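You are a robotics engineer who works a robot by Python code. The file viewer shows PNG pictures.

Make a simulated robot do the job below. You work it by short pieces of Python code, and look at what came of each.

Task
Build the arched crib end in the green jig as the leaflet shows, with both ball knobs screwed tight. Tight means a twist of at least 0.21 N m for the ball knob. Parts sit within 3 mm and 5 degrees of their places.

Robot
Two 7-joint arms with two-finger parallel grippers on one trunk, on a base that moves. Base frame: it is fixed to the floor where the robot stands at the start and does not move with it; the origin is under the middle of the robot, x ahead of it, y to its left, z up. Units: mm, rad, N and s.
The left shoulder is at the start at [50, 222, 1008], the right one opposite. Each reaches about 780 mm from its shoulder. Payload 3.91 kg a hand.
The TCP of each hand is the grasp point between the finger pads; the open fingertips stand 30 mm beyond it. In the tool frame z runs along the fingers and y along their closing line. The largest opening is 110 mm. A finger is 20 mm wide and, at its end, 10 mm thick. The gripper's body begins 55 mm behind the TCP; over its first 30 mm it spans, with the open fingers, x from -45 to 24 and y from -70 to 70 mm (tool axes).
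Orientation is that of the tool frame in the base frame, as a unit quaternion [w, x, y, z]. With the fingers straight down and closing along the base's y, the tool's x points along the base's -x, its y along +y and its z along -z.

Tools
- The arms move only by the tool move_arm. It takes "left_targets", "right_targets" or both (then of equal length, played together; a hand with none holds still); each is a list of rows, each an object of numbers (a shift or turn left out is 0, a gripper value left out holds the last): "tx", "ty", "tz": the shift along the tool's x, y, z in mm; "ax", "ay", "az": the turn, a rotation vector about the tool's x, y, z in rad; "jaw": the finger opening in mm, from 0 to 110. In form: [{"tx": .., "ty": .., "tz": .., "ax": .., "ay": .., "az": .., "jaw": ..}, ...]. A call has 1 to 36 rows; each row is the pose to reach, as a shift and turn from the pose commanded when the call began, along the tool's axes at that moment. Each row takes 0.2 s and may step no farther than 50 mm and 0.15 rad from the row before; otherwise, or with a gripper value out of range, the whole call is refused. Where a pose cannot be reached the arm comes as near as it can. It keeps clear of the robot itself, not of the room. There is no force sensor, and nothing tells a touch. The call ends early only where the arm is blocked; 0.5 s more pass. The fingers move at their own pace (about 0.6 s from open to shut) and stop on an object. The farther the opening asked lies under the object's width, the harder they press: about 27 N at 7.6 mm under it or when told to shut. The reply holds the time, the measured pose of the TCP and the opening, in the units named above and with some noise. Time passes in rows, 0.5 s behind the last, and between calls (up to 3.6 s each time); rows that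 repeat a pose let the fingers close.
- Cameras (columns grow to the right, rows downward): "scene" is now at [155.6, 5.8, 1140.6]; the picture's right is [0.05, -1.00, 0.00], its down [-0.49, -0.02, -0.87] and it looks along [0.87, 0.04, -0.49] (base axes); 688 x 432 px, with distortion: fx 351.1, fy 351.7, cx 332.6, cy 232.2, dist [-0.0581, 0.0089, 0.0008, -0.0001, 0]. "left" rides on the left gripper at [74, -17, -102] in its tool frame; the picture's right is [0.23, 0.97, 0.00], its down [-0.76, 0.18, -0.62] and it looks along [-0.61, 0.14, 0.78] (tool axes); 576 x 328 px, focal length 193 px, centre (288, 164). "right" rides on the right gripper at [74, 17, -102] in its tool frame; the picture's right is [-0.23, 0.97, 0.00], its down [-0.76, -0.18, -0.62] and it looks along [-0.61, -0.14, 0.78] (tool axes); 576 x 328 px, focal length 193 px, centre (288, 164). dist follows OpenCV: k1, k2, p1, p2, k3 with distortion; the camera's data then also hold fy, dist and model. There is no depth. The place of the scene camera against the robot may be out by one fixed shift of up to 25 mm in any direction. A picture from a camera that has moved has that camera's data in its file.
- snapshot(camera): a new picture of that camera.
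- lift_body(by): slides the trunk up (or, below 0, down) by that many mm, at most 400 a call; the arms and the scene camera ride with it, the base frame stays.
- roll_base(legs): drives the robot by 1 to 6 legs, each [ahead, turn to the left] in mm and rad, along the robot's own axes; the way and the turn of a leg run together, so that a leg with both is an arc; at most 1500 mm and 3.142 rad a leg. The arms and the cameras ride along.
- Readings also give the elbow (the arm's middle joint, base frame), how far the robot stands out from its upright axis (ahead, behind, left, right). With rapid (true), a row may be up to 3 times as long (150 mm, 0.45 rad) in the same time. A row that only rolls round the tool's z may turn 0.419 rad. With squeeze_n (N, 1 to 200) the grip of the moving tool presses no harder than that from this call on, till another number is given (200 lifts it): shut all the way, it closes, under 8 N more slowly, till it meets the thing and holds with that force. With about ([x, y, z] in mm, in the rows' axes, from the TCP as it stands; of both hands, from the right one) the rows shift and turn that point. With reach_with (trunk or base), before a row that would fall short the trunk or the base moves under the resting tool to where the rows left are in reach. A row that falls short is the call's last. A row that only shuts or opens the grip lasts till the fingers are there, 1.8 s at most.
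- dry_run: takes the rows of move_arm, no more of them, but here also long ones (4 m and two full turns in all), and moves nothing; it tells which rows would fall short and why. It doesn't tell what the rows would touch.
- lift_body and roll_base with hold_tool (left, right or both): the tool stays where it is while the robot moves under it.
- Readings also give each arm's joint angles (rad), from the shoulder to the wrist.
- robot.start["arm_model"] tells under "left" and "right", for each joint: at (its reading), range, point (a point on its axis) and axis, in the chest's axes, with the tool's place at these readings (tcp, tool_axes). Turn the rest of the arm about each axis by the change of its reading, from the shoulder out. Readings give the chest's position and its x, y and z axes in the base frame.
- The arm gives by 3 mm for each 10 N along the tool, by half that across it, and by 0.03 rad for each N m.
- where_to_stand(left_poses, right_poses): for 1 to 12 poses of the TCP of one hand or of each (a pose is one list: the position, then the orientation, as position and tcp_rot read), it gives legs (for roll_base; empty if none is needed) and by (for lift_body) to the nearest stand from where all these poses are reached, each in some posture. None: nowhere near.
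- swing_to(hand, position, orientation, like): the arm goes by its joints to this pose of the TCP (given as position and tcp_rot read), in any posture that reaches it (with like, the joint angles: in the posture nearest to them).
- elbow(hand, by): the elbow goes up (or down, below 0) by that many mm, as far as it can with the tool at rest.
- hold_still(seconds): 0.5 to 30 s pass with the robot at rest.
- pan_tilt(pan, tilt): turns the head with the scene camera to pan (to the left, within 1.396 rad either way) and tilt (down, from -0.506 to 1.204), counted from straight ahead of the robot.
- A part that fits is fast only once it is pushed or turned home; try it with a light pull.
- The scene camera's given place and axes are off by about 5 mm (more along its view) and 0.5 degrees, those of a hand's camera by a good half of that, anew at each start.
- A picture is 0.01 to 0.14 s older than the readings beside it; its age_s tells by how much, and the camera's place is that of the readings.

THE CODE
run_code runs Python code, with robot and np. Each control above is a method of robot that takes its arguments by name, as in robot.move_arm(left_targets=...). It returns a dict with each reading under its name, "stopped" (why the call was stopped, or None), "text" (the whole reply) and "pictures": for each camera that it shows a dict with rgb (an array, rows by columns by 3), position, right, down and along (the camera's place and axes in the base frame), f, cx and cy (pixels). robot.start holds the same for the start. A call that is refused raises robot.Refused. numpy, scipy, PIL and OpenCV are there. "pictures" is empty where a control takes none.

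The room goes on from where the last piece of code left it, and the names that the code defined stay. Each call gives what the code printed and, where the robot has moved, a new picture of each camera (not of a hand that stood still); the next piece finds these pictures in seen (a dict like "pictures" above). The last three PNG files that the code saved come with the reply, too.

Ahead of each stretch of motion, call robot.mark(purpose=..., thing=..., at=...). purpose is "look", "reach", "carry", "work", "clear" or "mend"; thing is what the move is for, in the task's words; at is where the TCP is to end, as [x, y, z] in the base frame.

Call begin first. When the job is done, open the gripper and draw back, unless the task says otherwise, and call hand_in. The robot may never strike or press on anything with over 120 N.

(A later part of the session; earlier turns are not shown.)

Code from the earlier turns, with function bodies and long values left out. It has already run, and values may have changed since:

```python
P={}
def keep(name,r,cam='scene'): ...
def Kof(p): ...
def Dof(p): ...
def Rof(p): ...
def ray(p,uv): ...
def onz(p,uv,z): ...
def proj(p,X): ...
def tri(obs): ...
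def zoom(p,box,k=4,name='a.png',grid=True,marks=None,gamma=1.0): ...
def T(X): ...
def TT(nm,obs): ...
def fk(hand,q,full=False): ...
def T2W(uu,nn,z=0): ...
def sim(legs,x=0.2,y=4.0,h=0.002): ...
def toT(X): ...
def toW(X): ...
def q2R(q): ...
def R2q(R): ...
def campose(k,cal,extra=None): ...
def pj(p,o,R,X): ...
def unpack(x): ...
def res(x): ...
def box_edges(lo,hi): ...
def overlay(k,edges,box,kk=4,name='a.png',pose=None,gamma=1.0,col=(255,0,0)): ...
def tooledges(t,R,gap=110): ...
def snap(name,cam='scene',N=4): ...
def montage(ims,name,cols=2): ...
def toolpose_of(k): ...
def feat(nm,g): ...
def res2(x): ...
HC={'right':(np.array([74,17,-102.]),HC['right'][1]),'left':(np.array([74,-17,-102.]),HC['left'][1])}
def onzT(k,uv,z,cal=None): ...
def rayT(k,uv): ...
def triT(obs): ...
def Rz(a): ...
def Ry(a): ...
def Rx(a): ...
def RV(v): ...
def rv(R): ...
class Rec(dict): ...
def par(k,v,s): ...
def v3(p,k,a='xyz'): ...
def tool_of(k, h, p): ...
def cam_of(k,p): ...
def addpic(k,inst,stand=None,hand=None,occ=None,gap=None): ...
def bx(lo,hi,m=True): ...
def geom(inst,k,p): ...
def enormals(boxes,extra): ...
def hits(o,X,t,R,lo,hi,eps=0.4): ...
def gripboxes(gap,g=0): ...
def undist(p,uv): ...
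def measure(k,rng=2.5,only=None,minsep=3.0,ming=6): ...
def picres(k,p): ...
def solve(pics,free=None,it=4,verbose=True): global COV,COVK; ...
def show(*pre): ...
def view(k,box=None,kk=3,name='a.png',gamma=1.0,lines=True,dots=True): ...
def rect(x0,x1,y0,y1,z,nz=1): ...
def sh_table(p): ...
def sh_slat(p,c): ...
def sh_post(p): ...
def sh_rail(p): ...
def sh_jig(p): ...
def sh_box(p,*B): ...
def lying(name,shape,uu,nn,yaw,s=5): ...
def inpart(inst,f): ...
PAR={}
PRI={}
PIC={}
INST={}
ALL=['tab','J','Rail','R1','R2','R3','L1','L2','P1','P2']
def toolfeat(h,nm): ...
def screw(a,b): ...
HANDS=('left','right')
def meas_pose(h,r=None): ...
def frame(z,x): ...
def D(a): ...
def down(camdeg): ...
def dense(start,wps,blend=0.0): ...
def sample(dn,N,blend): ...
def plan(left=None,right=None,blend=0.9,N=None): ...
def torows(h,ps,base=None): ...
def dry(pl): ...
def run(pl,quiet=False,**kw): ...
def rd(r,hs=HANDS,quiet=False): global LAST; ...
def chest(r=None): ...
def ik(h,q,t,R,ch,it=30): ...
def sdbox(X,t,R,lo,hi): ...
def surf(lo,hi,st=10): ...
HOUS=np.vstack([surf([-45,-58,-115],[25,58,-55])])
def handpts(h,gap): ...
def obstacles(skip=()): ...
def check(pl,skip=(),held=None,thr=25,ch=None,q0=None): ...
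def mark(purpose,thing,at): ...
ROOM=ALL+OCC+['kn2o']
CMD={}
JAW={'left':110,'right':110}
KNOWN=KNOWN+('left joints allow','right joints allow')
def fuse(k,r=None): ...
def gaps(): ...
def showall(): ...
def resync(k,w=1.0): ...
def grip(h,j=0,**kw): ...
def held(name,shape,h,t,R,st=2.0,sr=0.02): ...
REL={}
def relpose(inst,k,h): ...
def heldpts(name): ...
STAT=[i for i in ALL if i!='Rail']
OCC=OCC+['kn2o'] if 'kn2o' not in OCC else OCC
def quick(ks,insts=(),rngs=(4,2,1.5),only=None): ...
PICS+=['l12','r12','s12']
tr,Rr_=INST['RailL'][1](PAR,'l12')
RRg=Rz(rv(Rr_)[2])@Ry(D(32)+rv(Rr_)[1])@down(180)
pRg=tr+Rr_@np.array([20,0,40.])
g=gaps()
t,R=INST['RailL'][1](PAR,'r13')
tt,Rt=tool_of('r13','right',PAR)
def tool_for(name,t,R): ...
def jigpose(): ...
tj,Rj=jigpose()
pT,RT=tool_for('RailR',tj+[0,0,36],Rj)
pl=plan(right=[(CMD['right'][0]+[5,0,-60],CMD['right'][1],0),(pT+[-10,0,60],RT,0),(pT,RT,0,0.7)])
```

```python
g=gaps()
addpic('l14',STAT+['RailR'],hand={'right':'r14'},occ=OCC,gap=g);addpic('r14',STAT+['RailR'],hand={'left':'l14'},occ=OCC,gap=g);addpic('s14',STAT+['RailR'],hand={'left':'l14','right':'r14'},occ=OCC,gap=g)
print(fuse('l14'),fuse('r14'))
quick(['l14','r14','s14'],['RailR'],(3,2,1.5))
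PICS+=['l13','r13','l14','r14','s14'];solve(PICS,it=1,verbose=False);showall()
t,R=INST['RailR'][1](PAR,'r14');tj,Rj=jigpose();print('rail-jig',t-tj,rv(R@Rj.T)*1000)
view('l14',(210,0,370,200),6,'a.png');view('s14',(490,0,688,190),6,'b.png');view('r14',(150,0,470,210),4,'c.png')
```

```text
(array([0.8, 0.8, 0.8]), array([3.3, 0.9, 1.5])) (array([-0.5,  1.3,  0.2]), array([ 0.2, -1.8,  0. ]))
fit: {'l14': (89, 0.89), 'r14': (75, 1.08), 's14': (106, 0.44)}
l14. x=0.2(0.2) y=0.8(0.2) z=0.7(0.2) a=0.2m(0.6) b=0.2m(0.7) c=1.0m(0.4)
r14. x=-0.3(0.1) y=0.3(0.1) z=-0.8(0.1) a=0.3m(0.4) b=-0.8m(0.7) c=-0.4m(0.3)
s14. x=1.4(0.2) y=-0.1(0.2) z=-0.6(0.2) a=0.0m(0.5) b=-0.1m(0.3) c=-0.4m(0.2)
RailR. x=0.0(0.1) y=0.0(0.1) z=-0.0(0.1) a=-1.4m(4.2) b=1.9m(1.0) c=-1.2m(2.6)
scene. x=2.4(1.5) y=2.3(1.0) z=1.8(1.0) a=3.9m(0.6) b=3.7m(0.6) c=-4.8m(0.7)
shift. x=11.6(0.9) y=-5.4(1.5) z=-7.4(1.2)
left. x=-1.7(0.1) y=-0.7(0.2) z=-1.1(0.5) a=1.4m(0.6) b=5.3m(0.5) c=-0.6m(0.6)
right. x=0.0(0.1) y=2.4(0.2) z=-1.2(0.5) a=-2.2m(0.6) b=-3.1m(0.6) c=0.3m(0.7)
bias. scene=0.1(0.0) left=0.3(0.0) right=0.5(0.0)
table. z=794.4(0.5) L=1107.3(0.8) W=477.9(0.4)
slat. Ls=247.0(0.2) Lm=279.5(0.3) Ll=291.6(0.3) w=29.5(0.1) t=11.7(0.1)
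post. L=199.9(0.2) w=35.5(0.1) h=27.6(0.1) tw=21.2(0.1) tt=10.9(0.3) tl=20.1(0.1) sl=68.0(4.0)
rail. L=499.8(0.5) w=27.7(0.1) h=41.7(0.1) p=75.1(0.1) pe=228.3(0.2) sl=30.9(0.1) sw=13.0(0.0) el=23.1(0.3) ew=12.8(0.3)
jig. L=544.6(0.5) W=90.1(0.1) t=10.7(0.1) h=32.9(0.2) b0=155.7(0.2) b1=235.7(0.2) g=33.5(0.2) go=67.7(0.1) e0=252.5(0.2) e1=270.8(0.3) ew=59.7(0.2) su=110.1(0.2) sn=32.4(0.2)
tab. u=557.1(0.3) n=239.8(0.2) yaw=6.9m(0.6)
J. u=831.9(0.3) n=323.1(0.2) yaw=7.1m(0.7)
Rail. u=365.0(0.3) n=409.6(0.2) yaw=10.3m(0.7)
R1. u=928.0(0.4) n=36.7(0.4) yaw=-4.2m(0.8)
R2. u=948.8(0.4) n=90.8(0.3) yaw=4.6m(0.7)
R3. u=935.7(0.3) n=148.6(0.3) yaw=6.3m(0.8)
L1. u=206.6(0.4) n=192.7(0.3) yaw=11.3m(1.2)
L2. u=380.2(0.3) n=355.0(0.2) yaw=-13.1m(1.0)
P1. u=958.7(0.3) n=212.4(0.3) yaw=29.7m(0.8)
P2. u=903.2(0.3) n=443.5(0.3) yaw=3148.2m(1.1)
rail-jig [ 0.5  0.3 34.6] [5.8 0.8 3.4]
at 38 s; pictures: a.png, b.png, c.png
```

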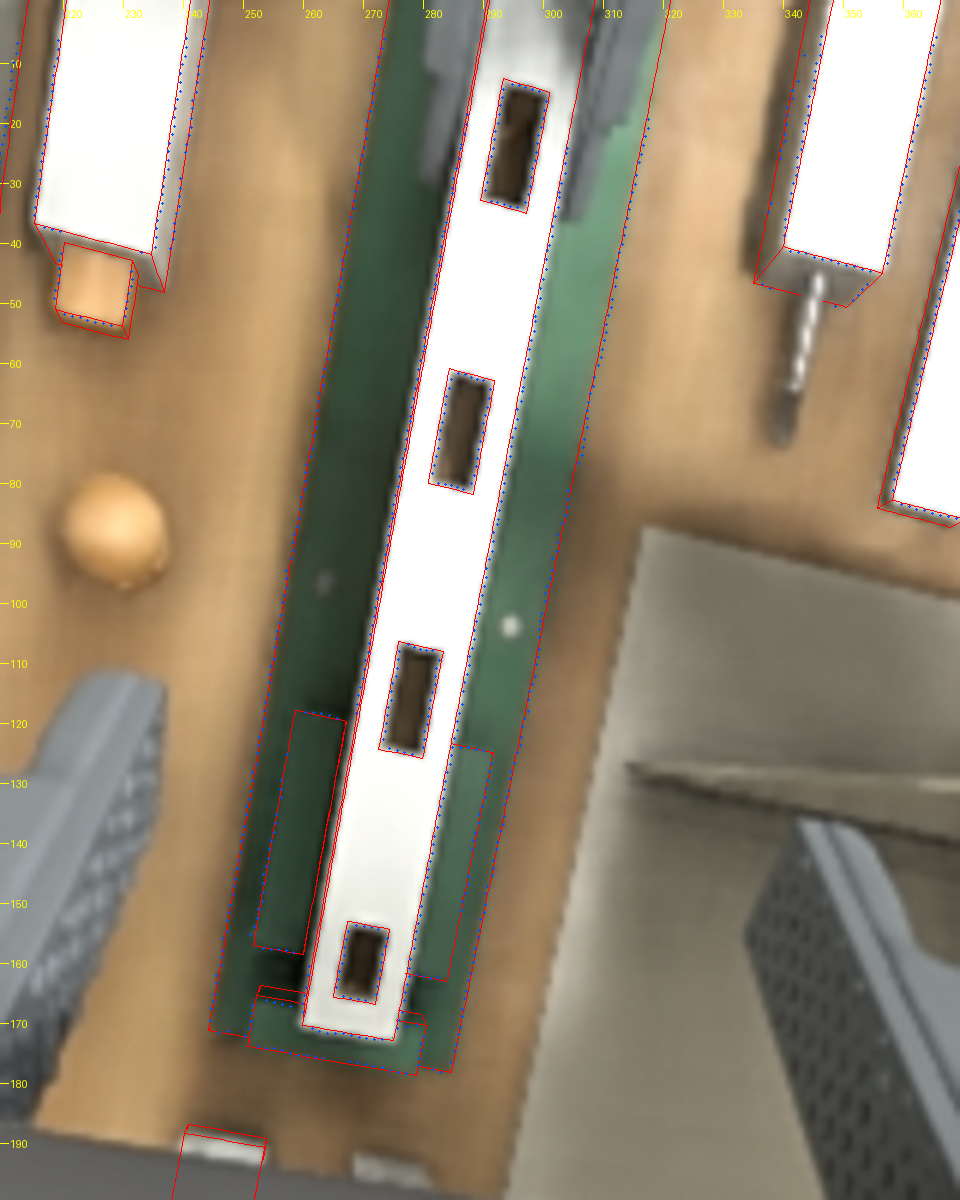

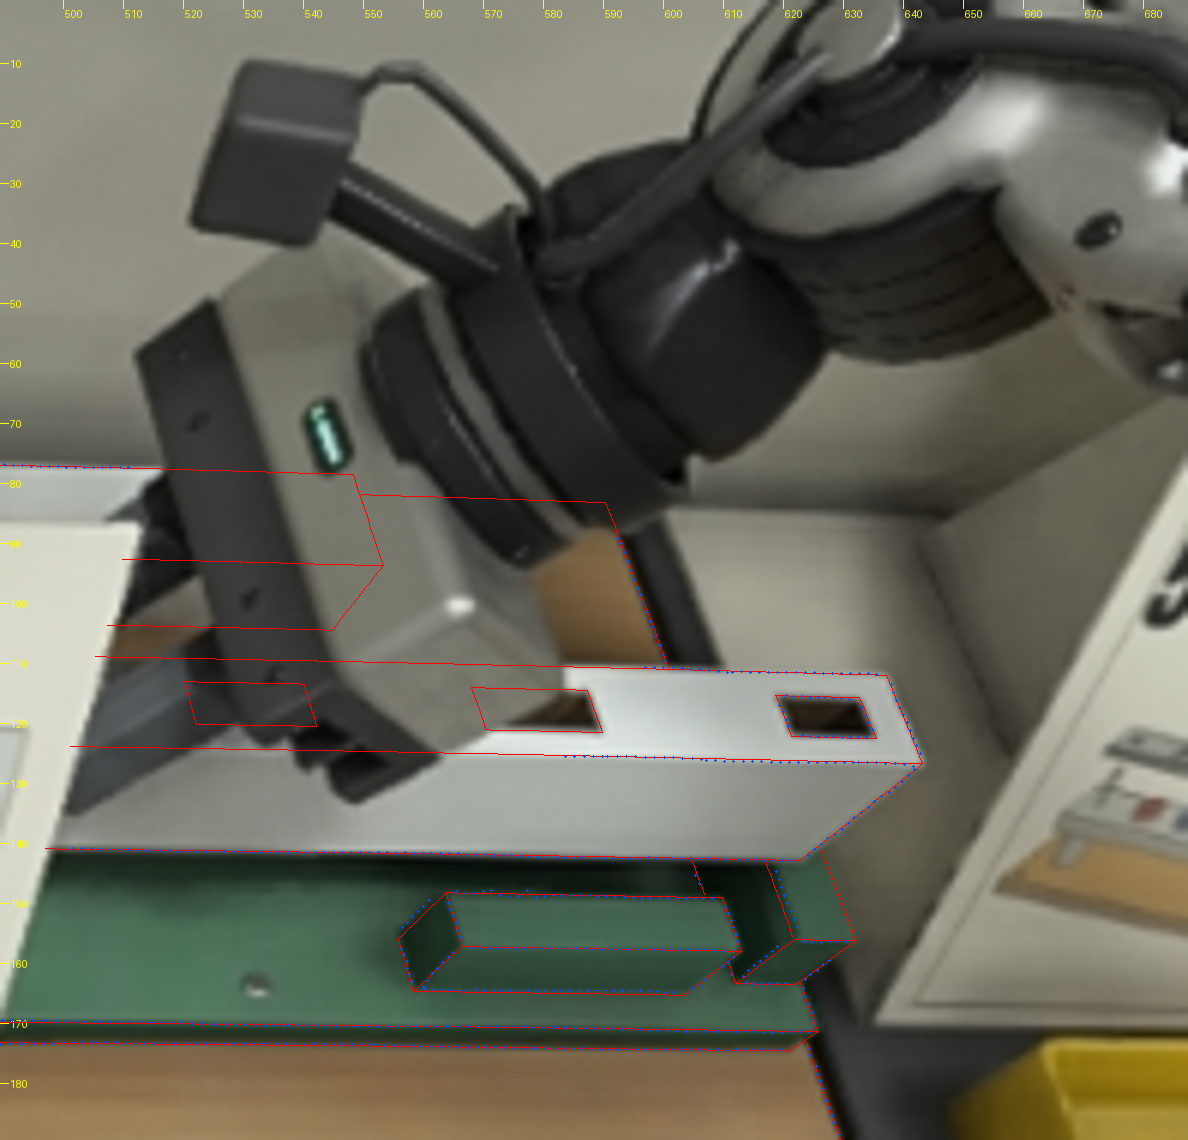

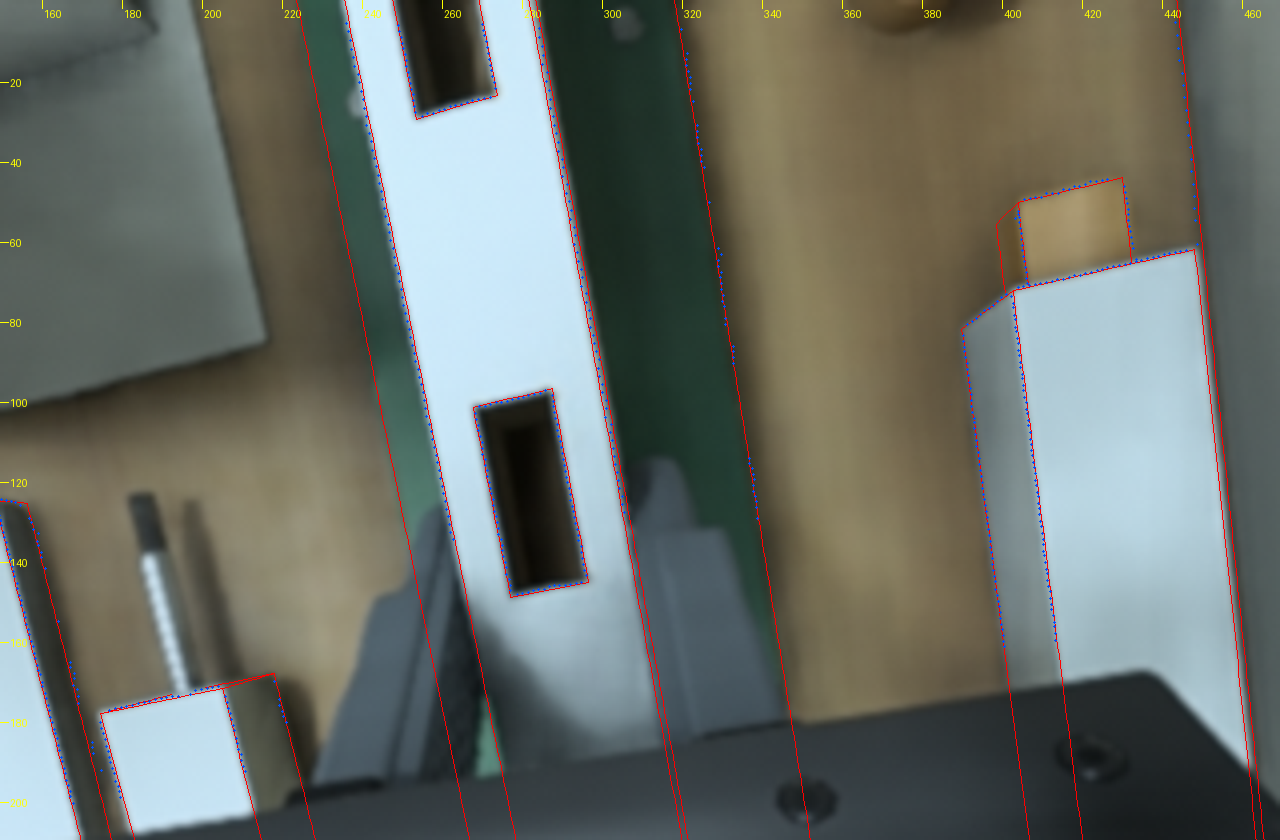

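```python
resync('r14')
tj,Rj=jigpose()
p1,RT=tool_for('RailR',tj+[0,0,24],Rj);p2,_=tool_for('RailR',tj+[0,0,-1.5],Rj)
pl=plan(right=[(p1,RT,0,0.3),(p2,RT,0,0.25)],blend=0.3)
mark('carry','bottom rail',p2)
r=run(pl)
snap('l15','left');snap('r15','right');snap('s15')
g=gaps()
def free6(name,shape,t,R,st=3,sr=0.02):
    for a in 'xyz': par(name+'.'+a,0,st if np.isscalar(st) else st['xyz'.index(a)])
    for a in 'abc': par(name+'.'+a,0,sr if np.isscalar(sr) else sr['abc'.index(a)])
    t=np.array(t,float);INST[name]=(shape,lambda p,k:(t+v3(p,name+'.'),RV(v3(p,name+'.','abc'))@R))
free6('Rail15',('rail',),tj,Rj)
def add3(i,inst,cams='lrs',occ=None):
    g=gaps();hd={h:h[0]+str(i) for h in HANDS if h[0] in cams}
    for c in cams:
        addpic(c+str(i),inst,hand=hd,occ=OCC if occ is None else occ,gap=g)
        if c!='s': fuse(c+str(i))
    return [c+str(i) for c in cams]
ks=add3(15,STAT+['Rail15']);quick(ks,['Rail15'],(3,2,1.5))
```

```text
resync right [ 0.5  0.2 -1.5] [ 3.1 -0.7  3.2]
t 39.2 chest [ 601.6 -137.7 1234.1]
right [851.9 324.1 845.7] err [0.1 0.8 2.7] mrad [ 2.2 -7.3  0.9] gap 28.1 elbow [1042.7   98.8 1162.7] q [1.23, 0.89, -1.83, 1.31, -0.99, 0.87, -1.52]
fit: {'l15': (87, 0.36), 'r15': (82, 0.92), 's15': (102, 0.42)}
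l15. x=-0.3(0.2) y=0.9(0.2) z=0.5(0.2) a=0.7m(0.6) b=0.6m(0.7) c=0.3m(0.4)
r15. x=0.2(0.0) y=-0.4(0.1) z=-0.7(0.0) a=-1.6m(0.3) b=1.2m(0.6) c=-0.3m(0.3)
s15. x=1.1(0.2) y=-0.0(0.2) z=-0.4(0.2) a=-0.2m(0.5) b=-0.1m(0.3) c=-0.2m(0.2)
Rail15. x=-0.9(0.1) y=-0.1(0.2) z=1.4(0.1) a=-1.5m(6.0) b=0.3m(0.9) c=0.6m(0.5)
at 39 s; pictures: scene, right
```

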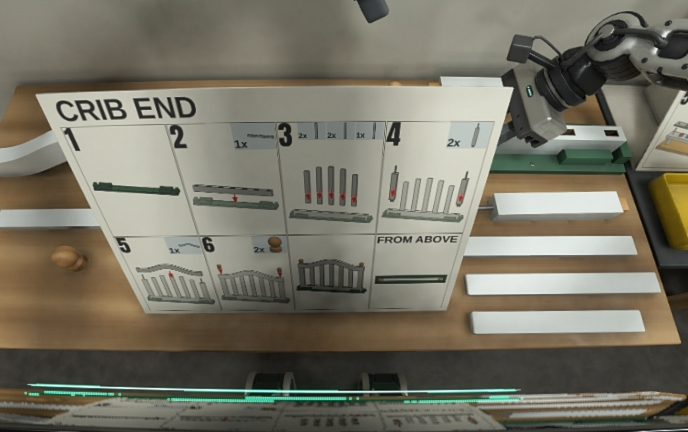

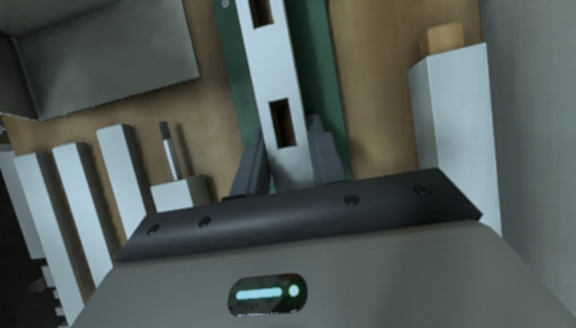

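```python
def rayT(k,uv):
    o,R=cam_of(k,PAR);x=undist(P[k],[uv])[0];d=R@np.array([x[0],x[1],1]);return o,d/np.linalg.norm(d)
def onzT(k,uv,z):
    o,d=rayT(k,uv);return o+d*(z-o[2])/d[2]
print('knob2',triT([('l14',(228.2,87.0)),('l8',(170.7,102.7)),('r8',(323.3,115.2)),('r6',(328,134.5))]))
print('knob1',triT([('s0',(365.2,259.5)),('s5',(307.2,318.3)),('s7',(73.5,214.5)),('l6',(378.3,55.5))]))
ims=[]
for k,c in [('s0',(365,264)),('s5',(307,322)),('s8',(68,258)),('l8',(172,101)),('l14',(229,88)),('l8',(391,22))]:
    ims.append(zoom(k,(c[0]-22,max(0,c[1]-22),c[0]+22,max(0,c[1]-22)+44),11,None))
montage(ims,'a.png',3)
# slot depth
t,R=INST['RailL'][1](PAR,'l12');o,d=rayT('l12',(311,55));oo=(o-t)@R;dd=d@R;X=oo+dd*(15.5-oo[0])/dd[0];print('slot floor',X,PAR['rail.h']-X[2])
zoom('l12',(285,30,335,100),12,'b.png',gamma=.5)
for uv in [(521,37),(530,10),(549,13),(541,40),(529,19),(547,22)]:
    tt,Rt=tool_of('r14','right',PAR);o,d=rayT('s14',uv);oo=(o-tt)@Rt;dd=d@Rt;print(uv,[oo+dd*(y-oo[1])/dd[1] for y in(2,17)])
```

```text
knob2 (array([720. , 422.3, 822. ]), [1.7, 1.4, 0.7, 0.7])
knob1 (array([230.3, 122.6, 825.5]), [0.5, 0.2, 0.6, 0.9])
slot floor [15.5 -3.2 20.1] 21.606331967269142
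(521, 37) [array([ 95.7,   2. , -99.9]), array([ 81.1,  17. , -94.9])]
(530, 10) [array([ 118.9,    2. , -124.3]), array([ 105.4,   17. , -120.3])]
(549, 13) [array([  98.7,    2. , -134.1]), array([  84.3,   17. , -130.5])]
(541, 40) [array([  72.5,    2. , -110.9]), array([  57. ,   17. , -106.3])]
(529, 19) [array([ 109.7,    2. , -117.8]), array([  95.8,   17. , -113.6])]
(547, 22) [array([  89.8,    2. , -127.2]), array([  75. ,   17. , -123.3])]
at 39 s; pictures: a.png, b.png
```

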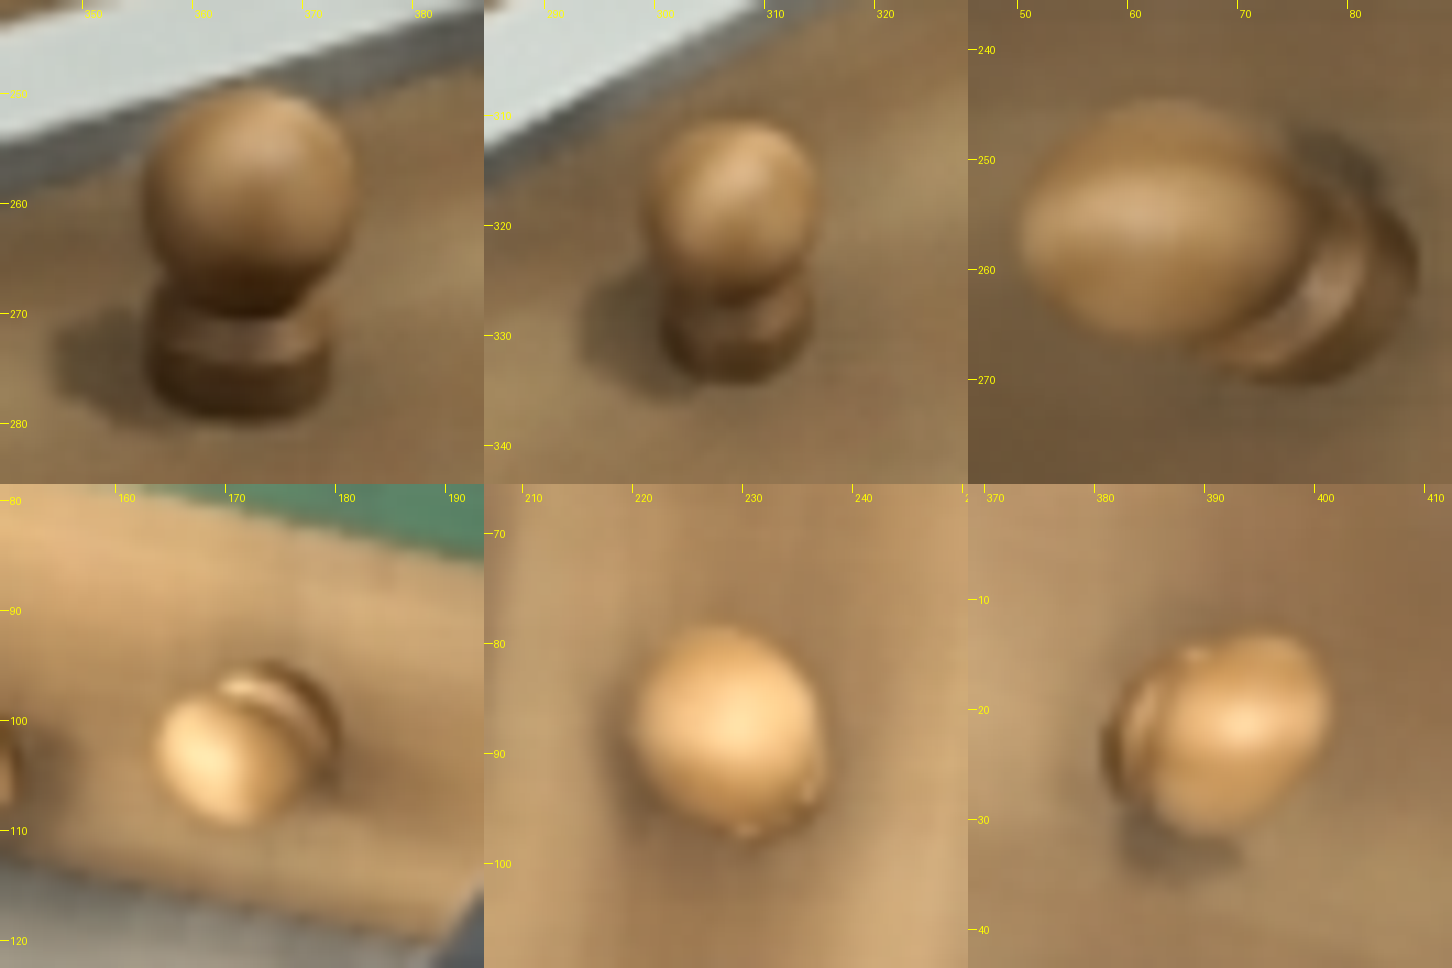

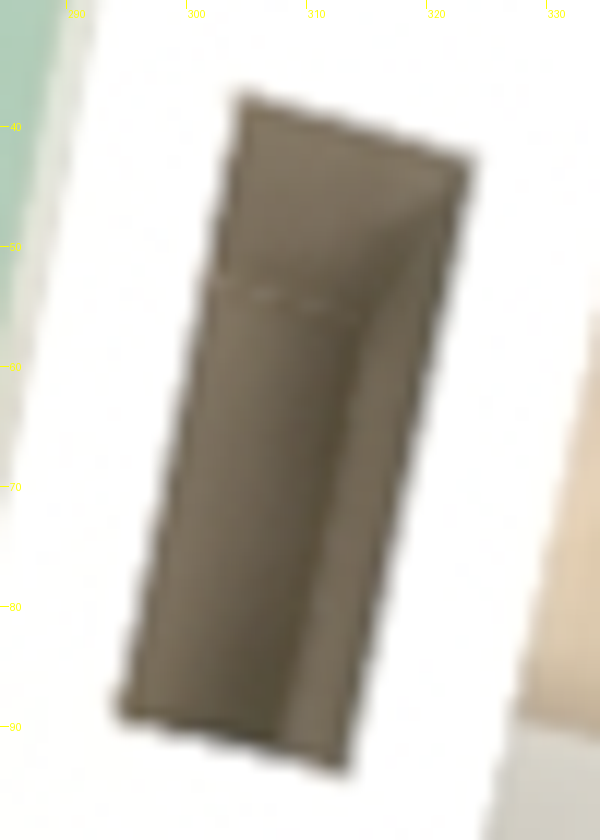

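```python
PAR['jig.t']=11.5;PRI['jig.t']=(12,0.3)
lyingJ=lambda p,k:(np.array([p['RailJ.u'],p['RailJ.n'],p['table.z']+p['jig.t']]),Rz(p['RailJ.yaw']))
t,R=INST['Rail15'][1](PAR,None);par('RailJ.u',t[0],2);par('RailJ.n',t[1],2);par('RailJ.yaw',rv(R)[2],.01);INST['RailJ']=(('rail',),lyingJ)
STAT=STAT+['RailJ'];ROOM.append('RailJ')
def handpts(h,gap):
    s=-17 if h=='left' else 17
    F=[]
    for g in(1,-1):
        y=sorted([g*gap/2,g*(gap/2+10)]);F.append(surf([-10,y[0],5],[10,y[1],30],5))
        y=sorted([g*gap/2,g*(gap/2+16)]);F.append(surf([-10,y[0],-70],[10,y[1],5],8))
    oc,Rc=HC[h]
    return {'fing':np.vstack(F),'hous':HOUS,'cam':np.vstack([surf([-18,-18,-32],[18,18,4],9)@Rc.T+oc,surf([30,s-10,-140],[75,s+10,-115])])}
KN2=onzT('l14',(228.2,87.0),825.5);print(KN2);KB2=KN2.copy();KN2[2]=794.4
RK=Rx(D(12))@Ry(D(20))@down(180);print(RK[:,2])
pK=KB2-RK[:,2]*20
def slat_grasp(name,end,d,beta,clear=2.0,roll=0,side=0,L=None):
    # end: +1/-1, the end (along u) that will be the top; d: distance of the lowest fingertip corner from that end
    t,R=INST[name][1](PAR,None);sh=INST[name][0];L=L or PAR['slat.L'+sh[1]]
    Ry_=Rz(rv(R)[2] if abs(rv(R)[2])<1 else rv(R@Rz(np.pi))[2])
    Rt=Ry_@Ry(D(end*beta))@down(0 if end>0 else 180)
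    c=t+Ry_@np.array([end*(L/2-d),side,clear])
    return c-Rt@np.array([10,0,30.]),Rt
pL1,RL1=slat_grasp('L1',-1,16,45);print(pL1,RL1[:,0],RL1[:,2])
GAPMIN={}
tR_,RR_=CMD['right']
pl=plan(left=[((450,290,1130),down(85),60),((200,215,1030),Ry(D(-25))@down(155),50),(pL1+[-5,0,50],RL1,46)],
        right=[(tR_,RR_,50,0.8),(tR_-RR_[:,2]*65,RR_,50),(pK-RK[:,2]*75+[30,0,20],RK,50),(pK-RK[:,2]*60,RK,50)])
check(pl);dry(pl)
```

```text
[720.3 423.1 825.5]
[-0.3  0.2 -0.9]
[ 84.9 191.3 824.7] [-0.7 -0.  -0.7] [ 0.7  0.  -0.7]
left rows 26 ikerr 0.001 end q [1.28, 1.18, -2.33, 0.72, -0.17, 1.47, 0.61] elbow [ 109.4   29.4 1184.3] reach 562 | J6 max 1.47 J7 -0.37..1.27
   near: {}
right rows 26 ikerr 0.000 end q [1.46, 0.59, -1.95, 1.33, -1.38, 0.74, -0.96] elbow [ 974.9  166.5 1197.9] reach 486 | J6 max 0.95 J7 -1.54..-0.96
   near: {'fing-RailJ': (-11.9, 0.0), 'fing-J': (6.2, 2.0), 'hous-RailJ': (17.6, 0.0), 'fing-tab': (17.7, 2.0), 'hous-wall': (23.6, 25.0)}
dry: left hand would fall short: row 26 (row 26: joint 7 at its end (1 is at the shoulder); short by 9.0 mm and 2.129 rad; another posture of the arm reaches the last pose; with reach_with the robot looks for a place from which the rows are in reach)
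at 39 s; pictures: scene
```

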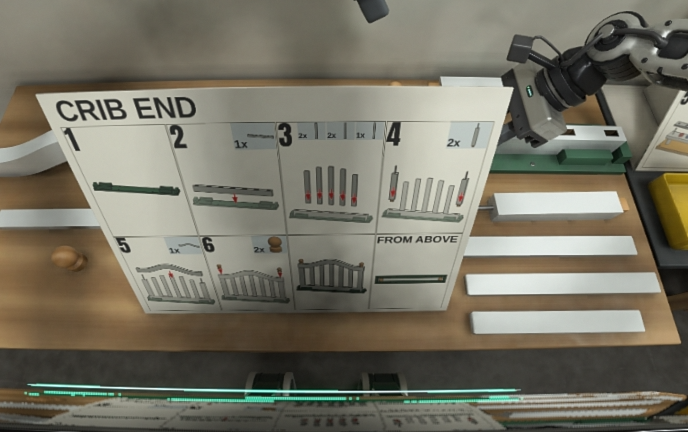

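```python
def torows(h,ps,base=None):
    t0,R0=base or CMD[h];rows=[];pw=np.zeros(3)
    for t,R,j in ps:
        d=R0.T@(t-t0);w=rv(R0.T@R);a=np.linalg.norm(w)
        if a>1e-6:
            w2=w*(a-2*np.pi)/a
            if np.linalg.norm(w2-pw)<np.linalg.norm(w-pw): w=w2
        pw=w
        rows.append(dict(tx=float(d[0]),ty=float(d[1]),tz=float(d[2]),ax=float(w[0]),ay=float(w[1]),az=float(w[2]),jaw=float(np.clip(j,0,110))))
    return rows
def run(pl,quiet=False,**kw):
    N=len(next(iter(pl.values())));i=0
    while i<N:
        j=min(N,i+36)
        r=robot.move_arm(**{h+'_targets':torows(h,pl[h][i:j]) for h in pl},**kw)
        for h in pl: CMD[h]=(pl[h][j-1][0].copy(),pl[h][j-1][1].copy());JAW[h]=pl[h][j-1][2]
        i=j;bad=bool(r['stopped']) or any(not l.startswith(KNOWN) for l in r['text'].split('\n'))
        if i>=N or bad:
            rd(r,list(pl),quiet)
            if bad: print('CHECK: the call may have ended early; commanded pose must be re-taken')
            r['bad']=bad
            return r
mark('clear','bottom rail',tR_)
grip('right',50)
pl=plan(left=[((450,290,1130),down(85),60),((200,215,1030),Ry(D(-25))@down(155),50),(pL1+[-5,0,50],RL1,46)],
        right=[(tR_-RR_[:,2]*65,RR_,50),(pK-RK[:,2]*75+[30,0,20],RK,50),(pK-RK[:,2]*60,RK,50)])
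check(pl)
if dry(pl):
    mark('reach','short slat (left hand) and back ball knob (right hand)',pL1+[-5,0,50])
    r=run(pl)
    snap('l16','left');snap('r16','right');snap('s16')
```

```text
right [849.7 322.  844.5] err [-2.1 -1.3  1.5] mrad [-8.4  0.6  4.7] gap 50.0
left rows 26 ikerr 0.001 end q [1.28, 1.19, -2.33, 0.73, -0.17, 1.47, 0.61] elbow [ 109.3   29.3 1184.4] reach 562 | J6 max 1.47 J7 -0.36..1.27
   near: {}
right rows 26 ikerr 0.000 end q [1.46, 0.59, -1.94, 1.33, -1.39, 0.74, -0.96] elbow [ 975.1  166.4 1197.6] reach 486 | J6 max 0.95 J7 -1.53..-0.96
   near: {'fing-RailJ': (8.2, 4.5), 'fing-J': (9.7, 0.0), 'fing-tab': (21.2, 0.0), 'hous-RailJ': (21.2, 0.0), 'hous-wall': (23.6, 25.0)}
dry: every row is in reach
t 46.1 chest [ 601.4 -139.  1233.5]
left [ 77.4 192.7 875.8] err [-2.5  1.4  1.1] mrad [-0.4 -4.1 -8.2] gap 47.4 elbow [ 107.4   24.6 1176.2] q [1.17, 1.2, -2.12, 0.69, -0.28, 1.5, 0.64]
right [746.5 407.  899.8] err [-1.2 -0.5  0.8] mrad [-4.3 -1.7 -0.4] gap 50.0 elbow [ 973.5  168.8 1200.8] q [1.47, 0.59, -1.96, 1.33, -1.37, 0.74, -0.96]
at 46 s; pictures: scene, right, left
```

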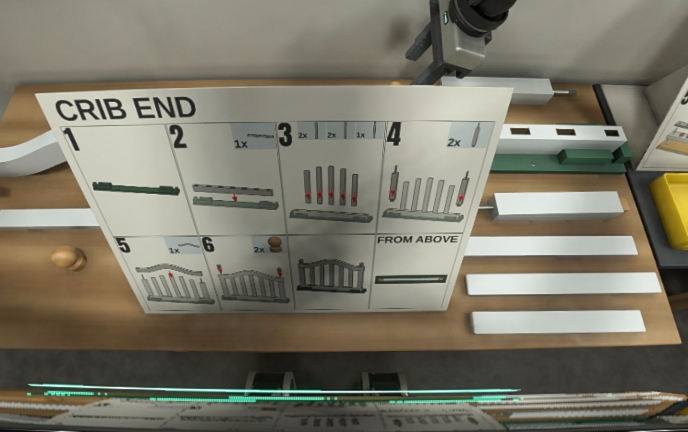

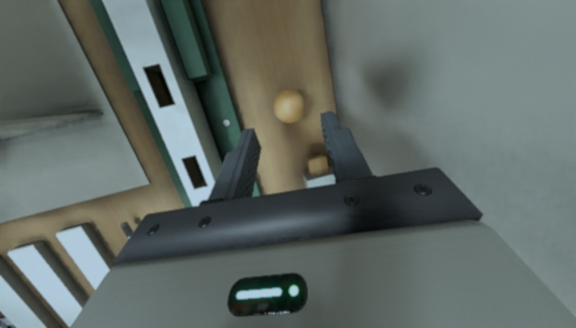

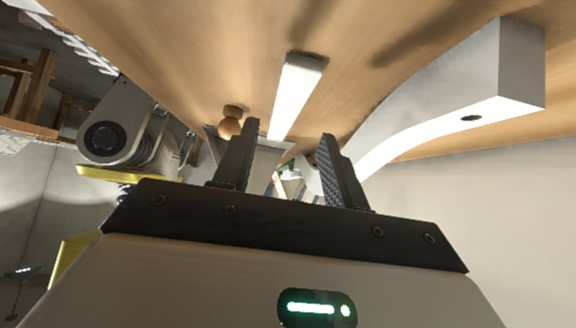

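```python
ks=add3(16,STAT);quick(ks,[],(4,2,1.5))
for k in ['l15','r15','s15']:
    PIC[k]['meas']=[m for m in PIC[k]['meas'] if m[0]!='Rail15'];PIC[k]['inst'].remove('Rail15');PIC[k]['occ'].append('Rail15')
PICS+=ks;solve(PICS,it=1,verbose=False);show('l16.','r16.','left.','right.','table.','slat.','J.','RailJ.','L1.','jig.t','rail.')
view('l16',(200,0,576,200),4,'a.png');view('r16',(90,0,370,220),5,'b.png');zoom('s16',(370,60,430,110),12,'c.png')
```

```text
fit: {'l16': (19, 1.16), 'r16': (69, 0.67), 's16': (121, 0.56)}
l16. x=0.7(0.2) y=2.1(0.1) z=-0.4(0.1) a=-2.5m(0.5) b=-1.0m(0.7) c=-1.2m(0.7)
r16. x=-1.3(0.1) y=0.7(0.1) z=-1.1(0.1) a=-1.8m(0.4) b=-1.9m(0.7) c=0.0m(0.4)
s16. x=1.2(0.2) y=0.1(0.2) z=-0.3(0.2) a=-0.2m(0.4) b=0.1m(0.3) c=-0.1m(0.2)
l16. x=0.7(0.4) y=1.9(0.3) z=-0.5(0.3) a=-2.0m(0.6) b=-1.0m(0.7) c=-1.2m(0.7)
r16. x=-0.9(0.2) y=0.5(0.2) z=-1.0(0.2) a=-1.0m(0.6) b=-1.1m(0.8) c=0.2m(0.6)
left. x=-1.7(0.1) y=-0.7(0.2) z=-1.2(0.4) a=1.7m(0.5) b=5.3m(0.5) c=-1.3m(0.5)
right. x=0.0(0.1) y=2.4(0.2) z=-1.3(0.4) a=-2.2m(0.5) b=-3.2m(0.5) c=0.3m(0.6)
table. z=794.3(0.4) L=1107.9(0.7) W=478.1(0.3)
slat. Ls=247.0(0.2) Lm=279.6(0.2) Ll=291.6(0.2) w=29.5(0.1) t=11.8(0.1)
J. u=831.8(0.2) n=322.9(0.2) yaw=6.9m(0.5)
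RailJ. u=831.5(0.2) n=322.9(0.2) yaw=9.7m(0.7)
L1. u=206.4(0.3) n=192.4(0.3) yaw=12.0m(1.0)
jig.t =11.2(0.1)
rail. L=500.1(0.4) w=27.7(0.1) h=42.0(0.1) p=75.2(0.1) pe=228.4(0.2) sl=31.0(0.1) sw=13.0(0.0) el=23.1(0.2) ew=12.7(0.2)
at 46 s; pictures: a.png, b.png, c.png
```

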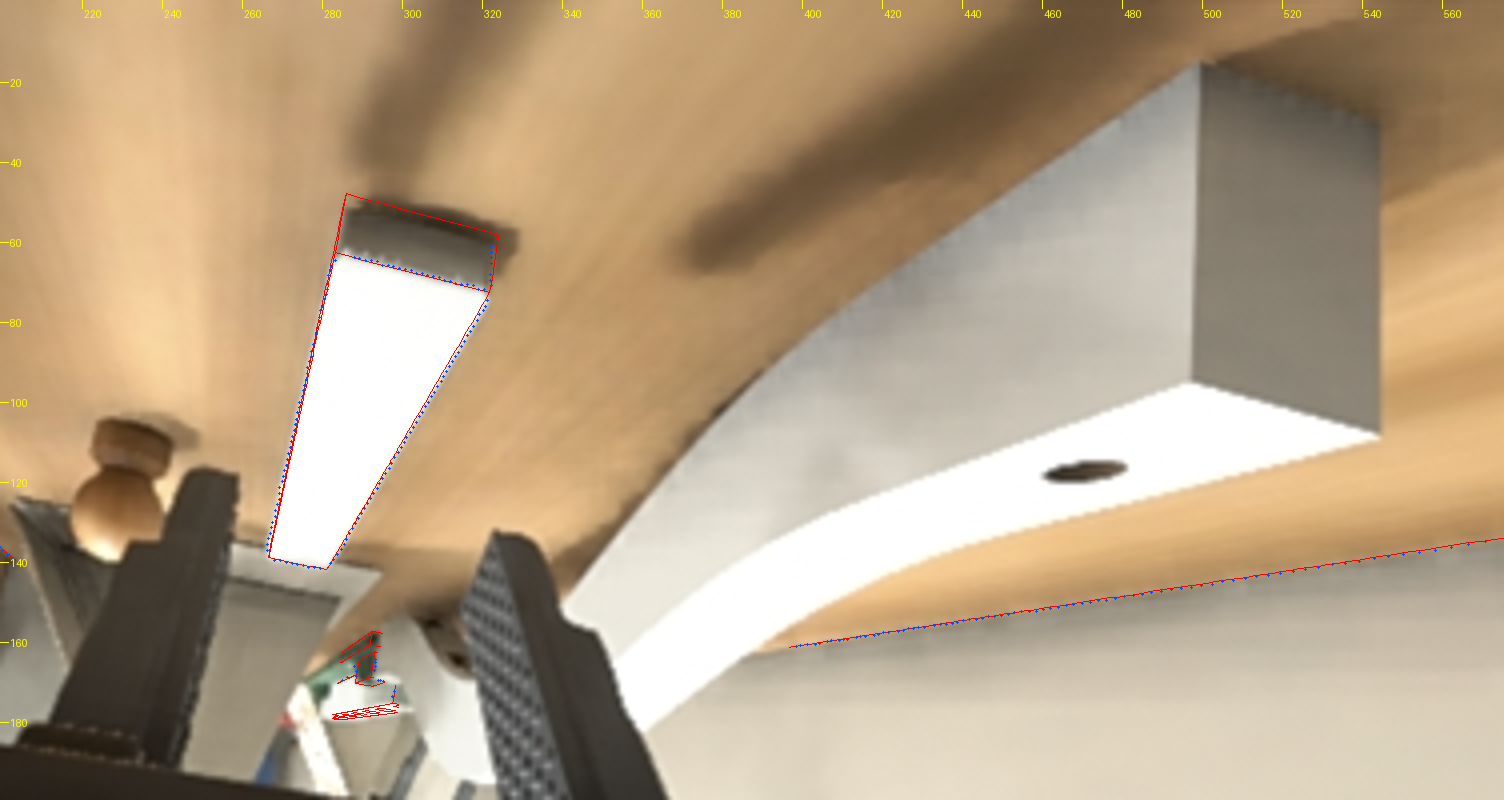

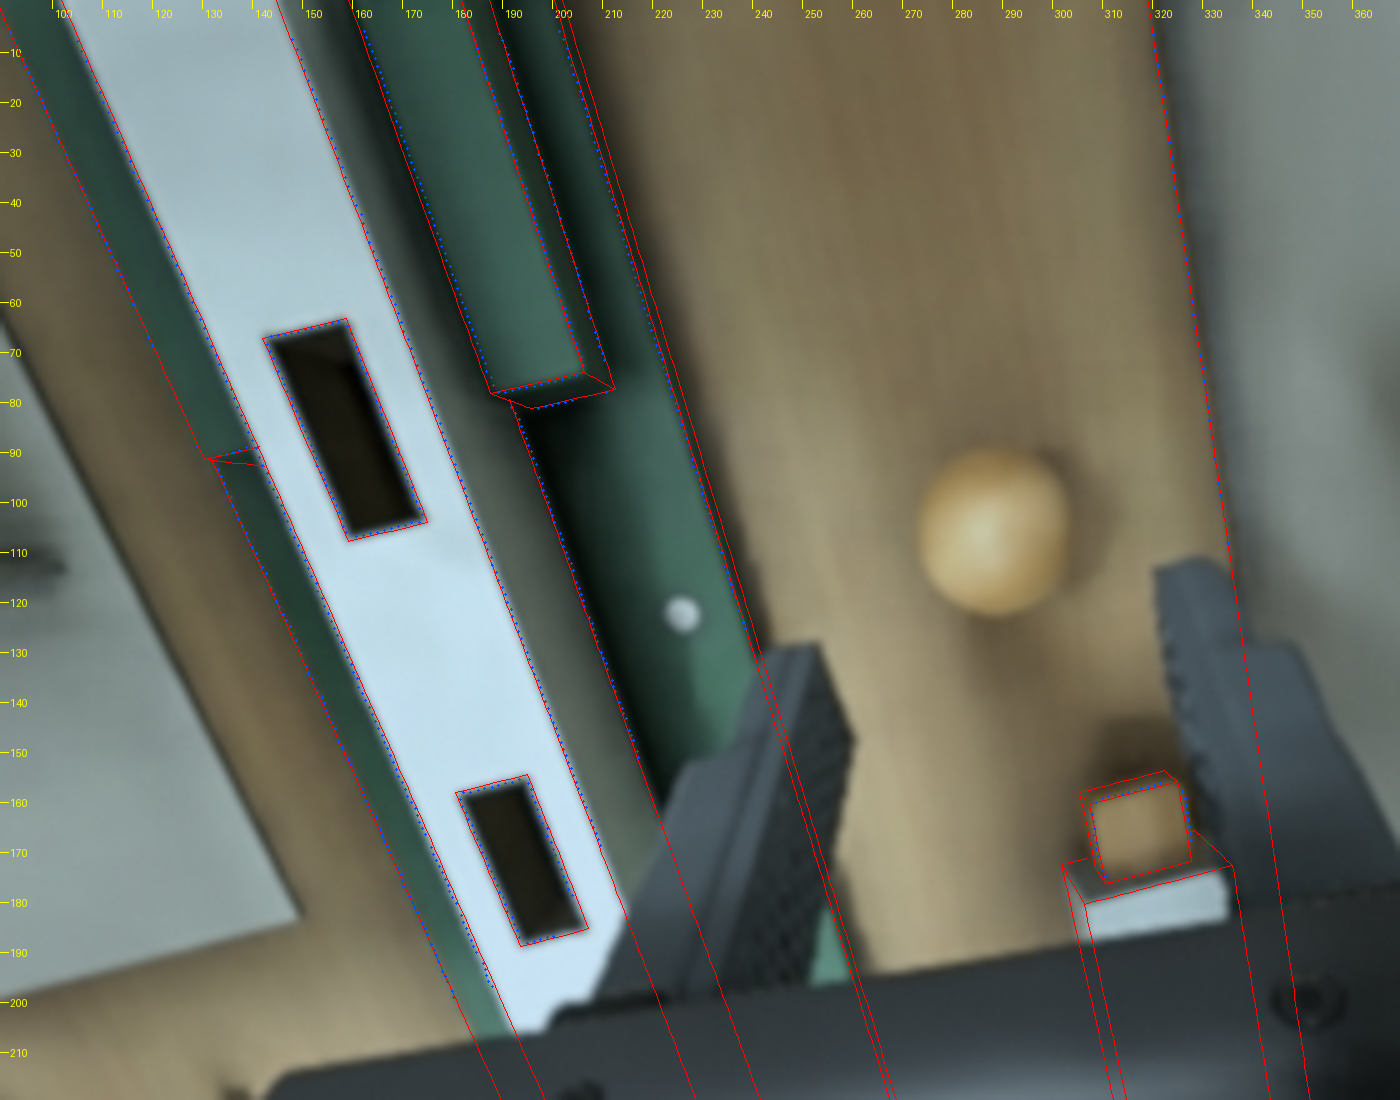

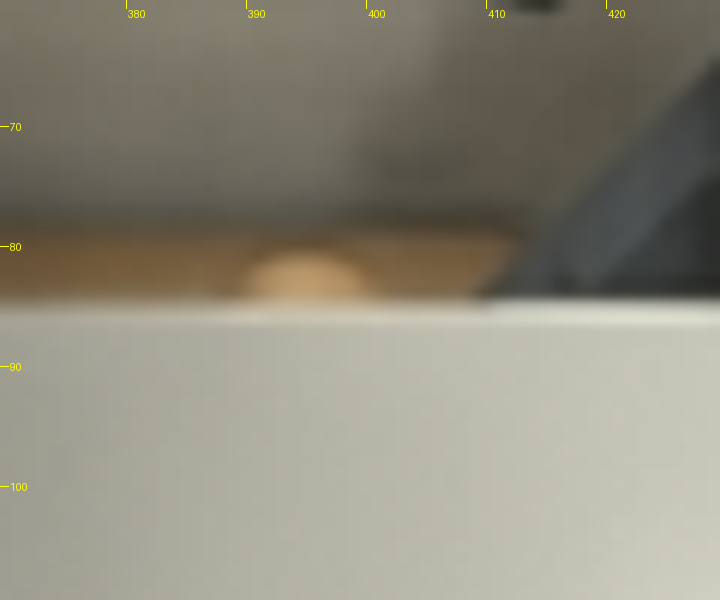

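```python
zoom('l16',(270,38,340,90),18,'a.png',gamma=1.0)
zoom('l16',(275,135,345,200),14,'b.png',gamma=.8)
print(onzT('r16',(288.3,105.8),825.5), triT([('r16',(288.3,105.8)),('l8',(170.2,103.2)),('l14',(228.2,87.0)),('r8',(323.3,115.2))]))
print('knob1',triT([('s0',(365.2,259.5)),('s5',(307.2,318.3)),('s8',(62.8,255.7)),('l6',(378.3,55.5)),('l16',(229,127.5))]))
```

```text
[719.  422.3 825.5] (array([720. , 422.2, 823.7]), [1.0, 0.9, 1.4, 1.1])
knob1 (array([229.8, 122.4, 825.1]), [0.2, 0.6, 1.3, 1.0, 1.0])
at 46 s; pictures: a.png, b.png
```

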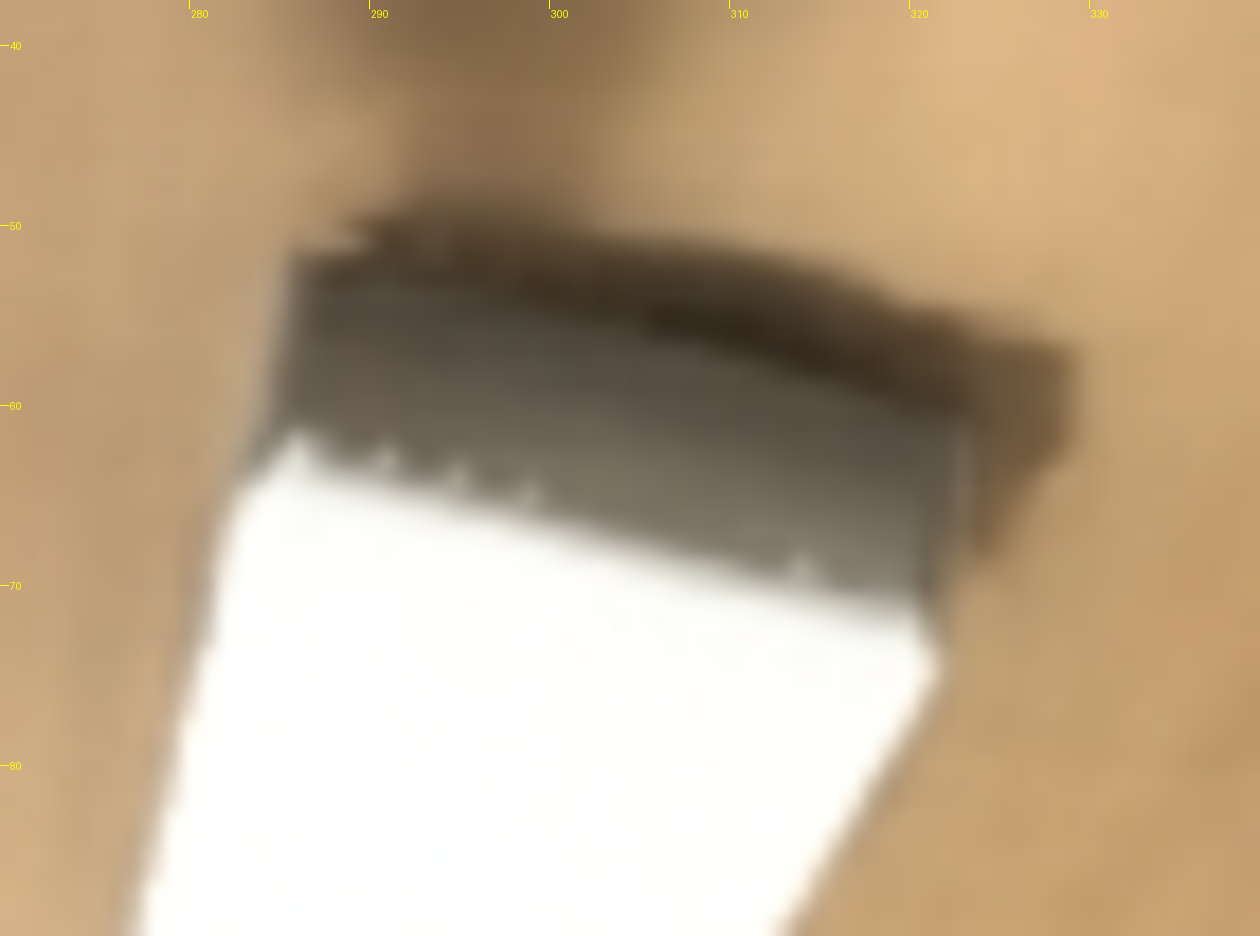

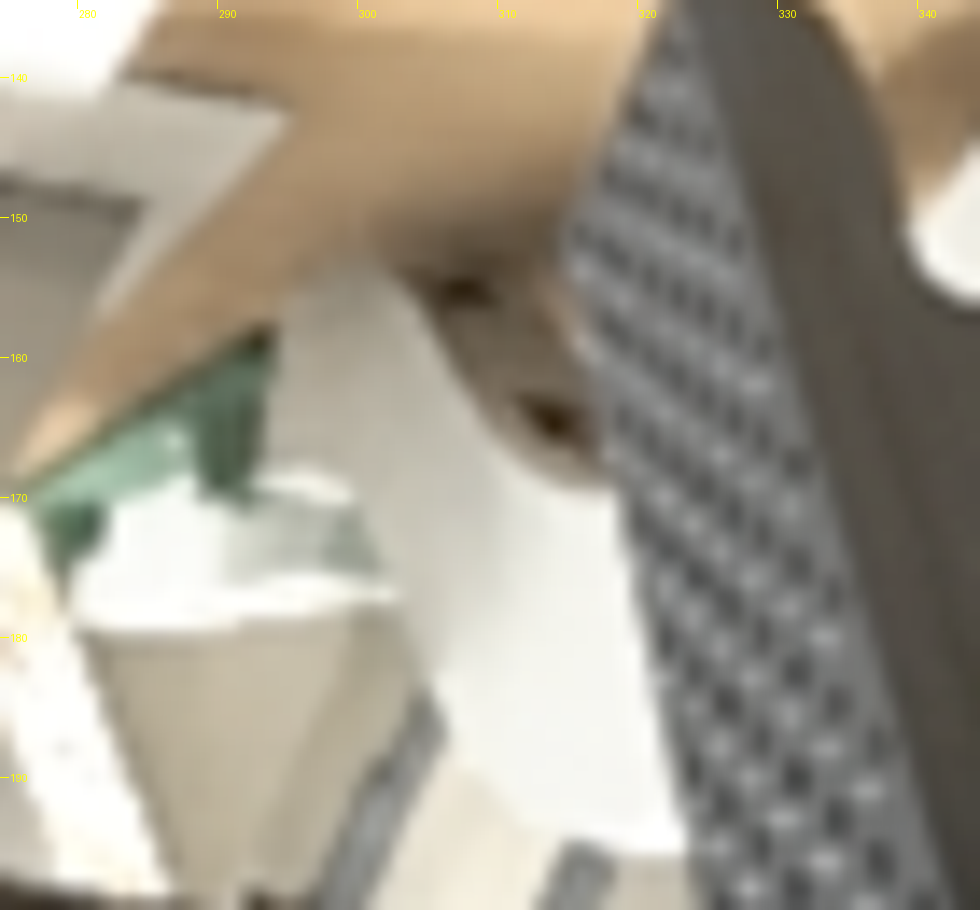

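```python
resync('l16',0.7);resync('r16',0.7)
KB2=onzT('r16',(288.3,105.8),825.0);KB1=np.array([229.8,122.4,825.2]);pK=KB2-RK[:,2]*19
pL1,RL1=slat_grasp('L1',-1,17,45)
pl=plan(left=[(pL1+[0,0,22],RL1,44,0.6),(pL1,RL1,44,0.35)],right=[(pK-RK[:,2]*25,RK,48,0.6),(pK,RK,48,0.4)],blend=0.4)
check(pl)
mark('reach','short slat (left hand) and back ball knob (right hand)',pL1)
r=run(pl)
snap('l17','left');snap('r17','right')
ks=add3(17,STAT,'lr');quick(['l17'],[],(3,2,1.5))
t,R=tool_of('l17','left',PAR);print('tip corner',t+R@[10,0,30],'vs',pL1+RL1@[10,0,30])
t,R=tool_of('r17','right',PAR);print('ball in tool',R.T@(KB2-t))
```

```text
resync left [-2.8 -0.   0.9] [-1.6 -3.3 -6.6]
resync right [-0.8 -0.4  1.3] [-4.4 -0.  -2.4]
left rows 4 ikerr 0.001 end q [0.96, 1.04, -2.09, 0.46, -0.14, 1.52, 0.55] elbow [ 132.3   42.2 1129.2] reach 579 | J6 max 1.52 J7 0.55..0.63
   near: {'fing-tab': (2.0, 3.0), 'fing-L1': (7.2, 2.0), 'hous-archo': (22.3, 3.0)}
right rows 4 ikerr 0.001 end q [1.33, 0.45, -1.94, 1.11, -1.34, 0.68, -1.06] elbow [ 935.7  177.1 1160.3] reach 519 | J6 max 0.73 J7 -1.06..-0.98
   near: {'fing-kn2o': (3.6, 2.0), 'fing-tab': (10.2, 3.0), 'hous-wall': (12.3, 3.0), 'fing-wall': (20.4, 3.0), 'fing-J': (24.1, 2.0)}
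t 47.3 chest [ 601.4 -139.1 1233.5]
left [ 86.1 190.9 823.6] err [ 0.4 -0.1 -1. ] mrad [ 0.7 -4.7  0.1] gap 44.3 elbow [ 133.5   40.8 1127.7] q [0.95, 1.04, -2.07, 0.46, -0.15, 1.52, 0.56]
right [725.6 418.  843. ] err [ 0.1 -0.7  0.5] mrad [ 2.1 -0.4  0.4] gap 47.6 elbow [ 936.6  176.8 1158.7] q [1.32, 0.45, -1.94, 1.11, -1.36, 0.68, -1.05]
fit: {'l17': (19, 1.8)}
l17. x=-0.5(0.3) y=0.5(0.1) z=0.2(0.1) a=-1.3m(0.6) b=-0.8m(0.6) c=-0.7m(0.7)
tip corner [100.5 190.6 796.2] vs [ 99.8 191.2 796.3]
ball in tool [-0.3  0.  19.6]
at 47 s; pictures: scene, right, left
```

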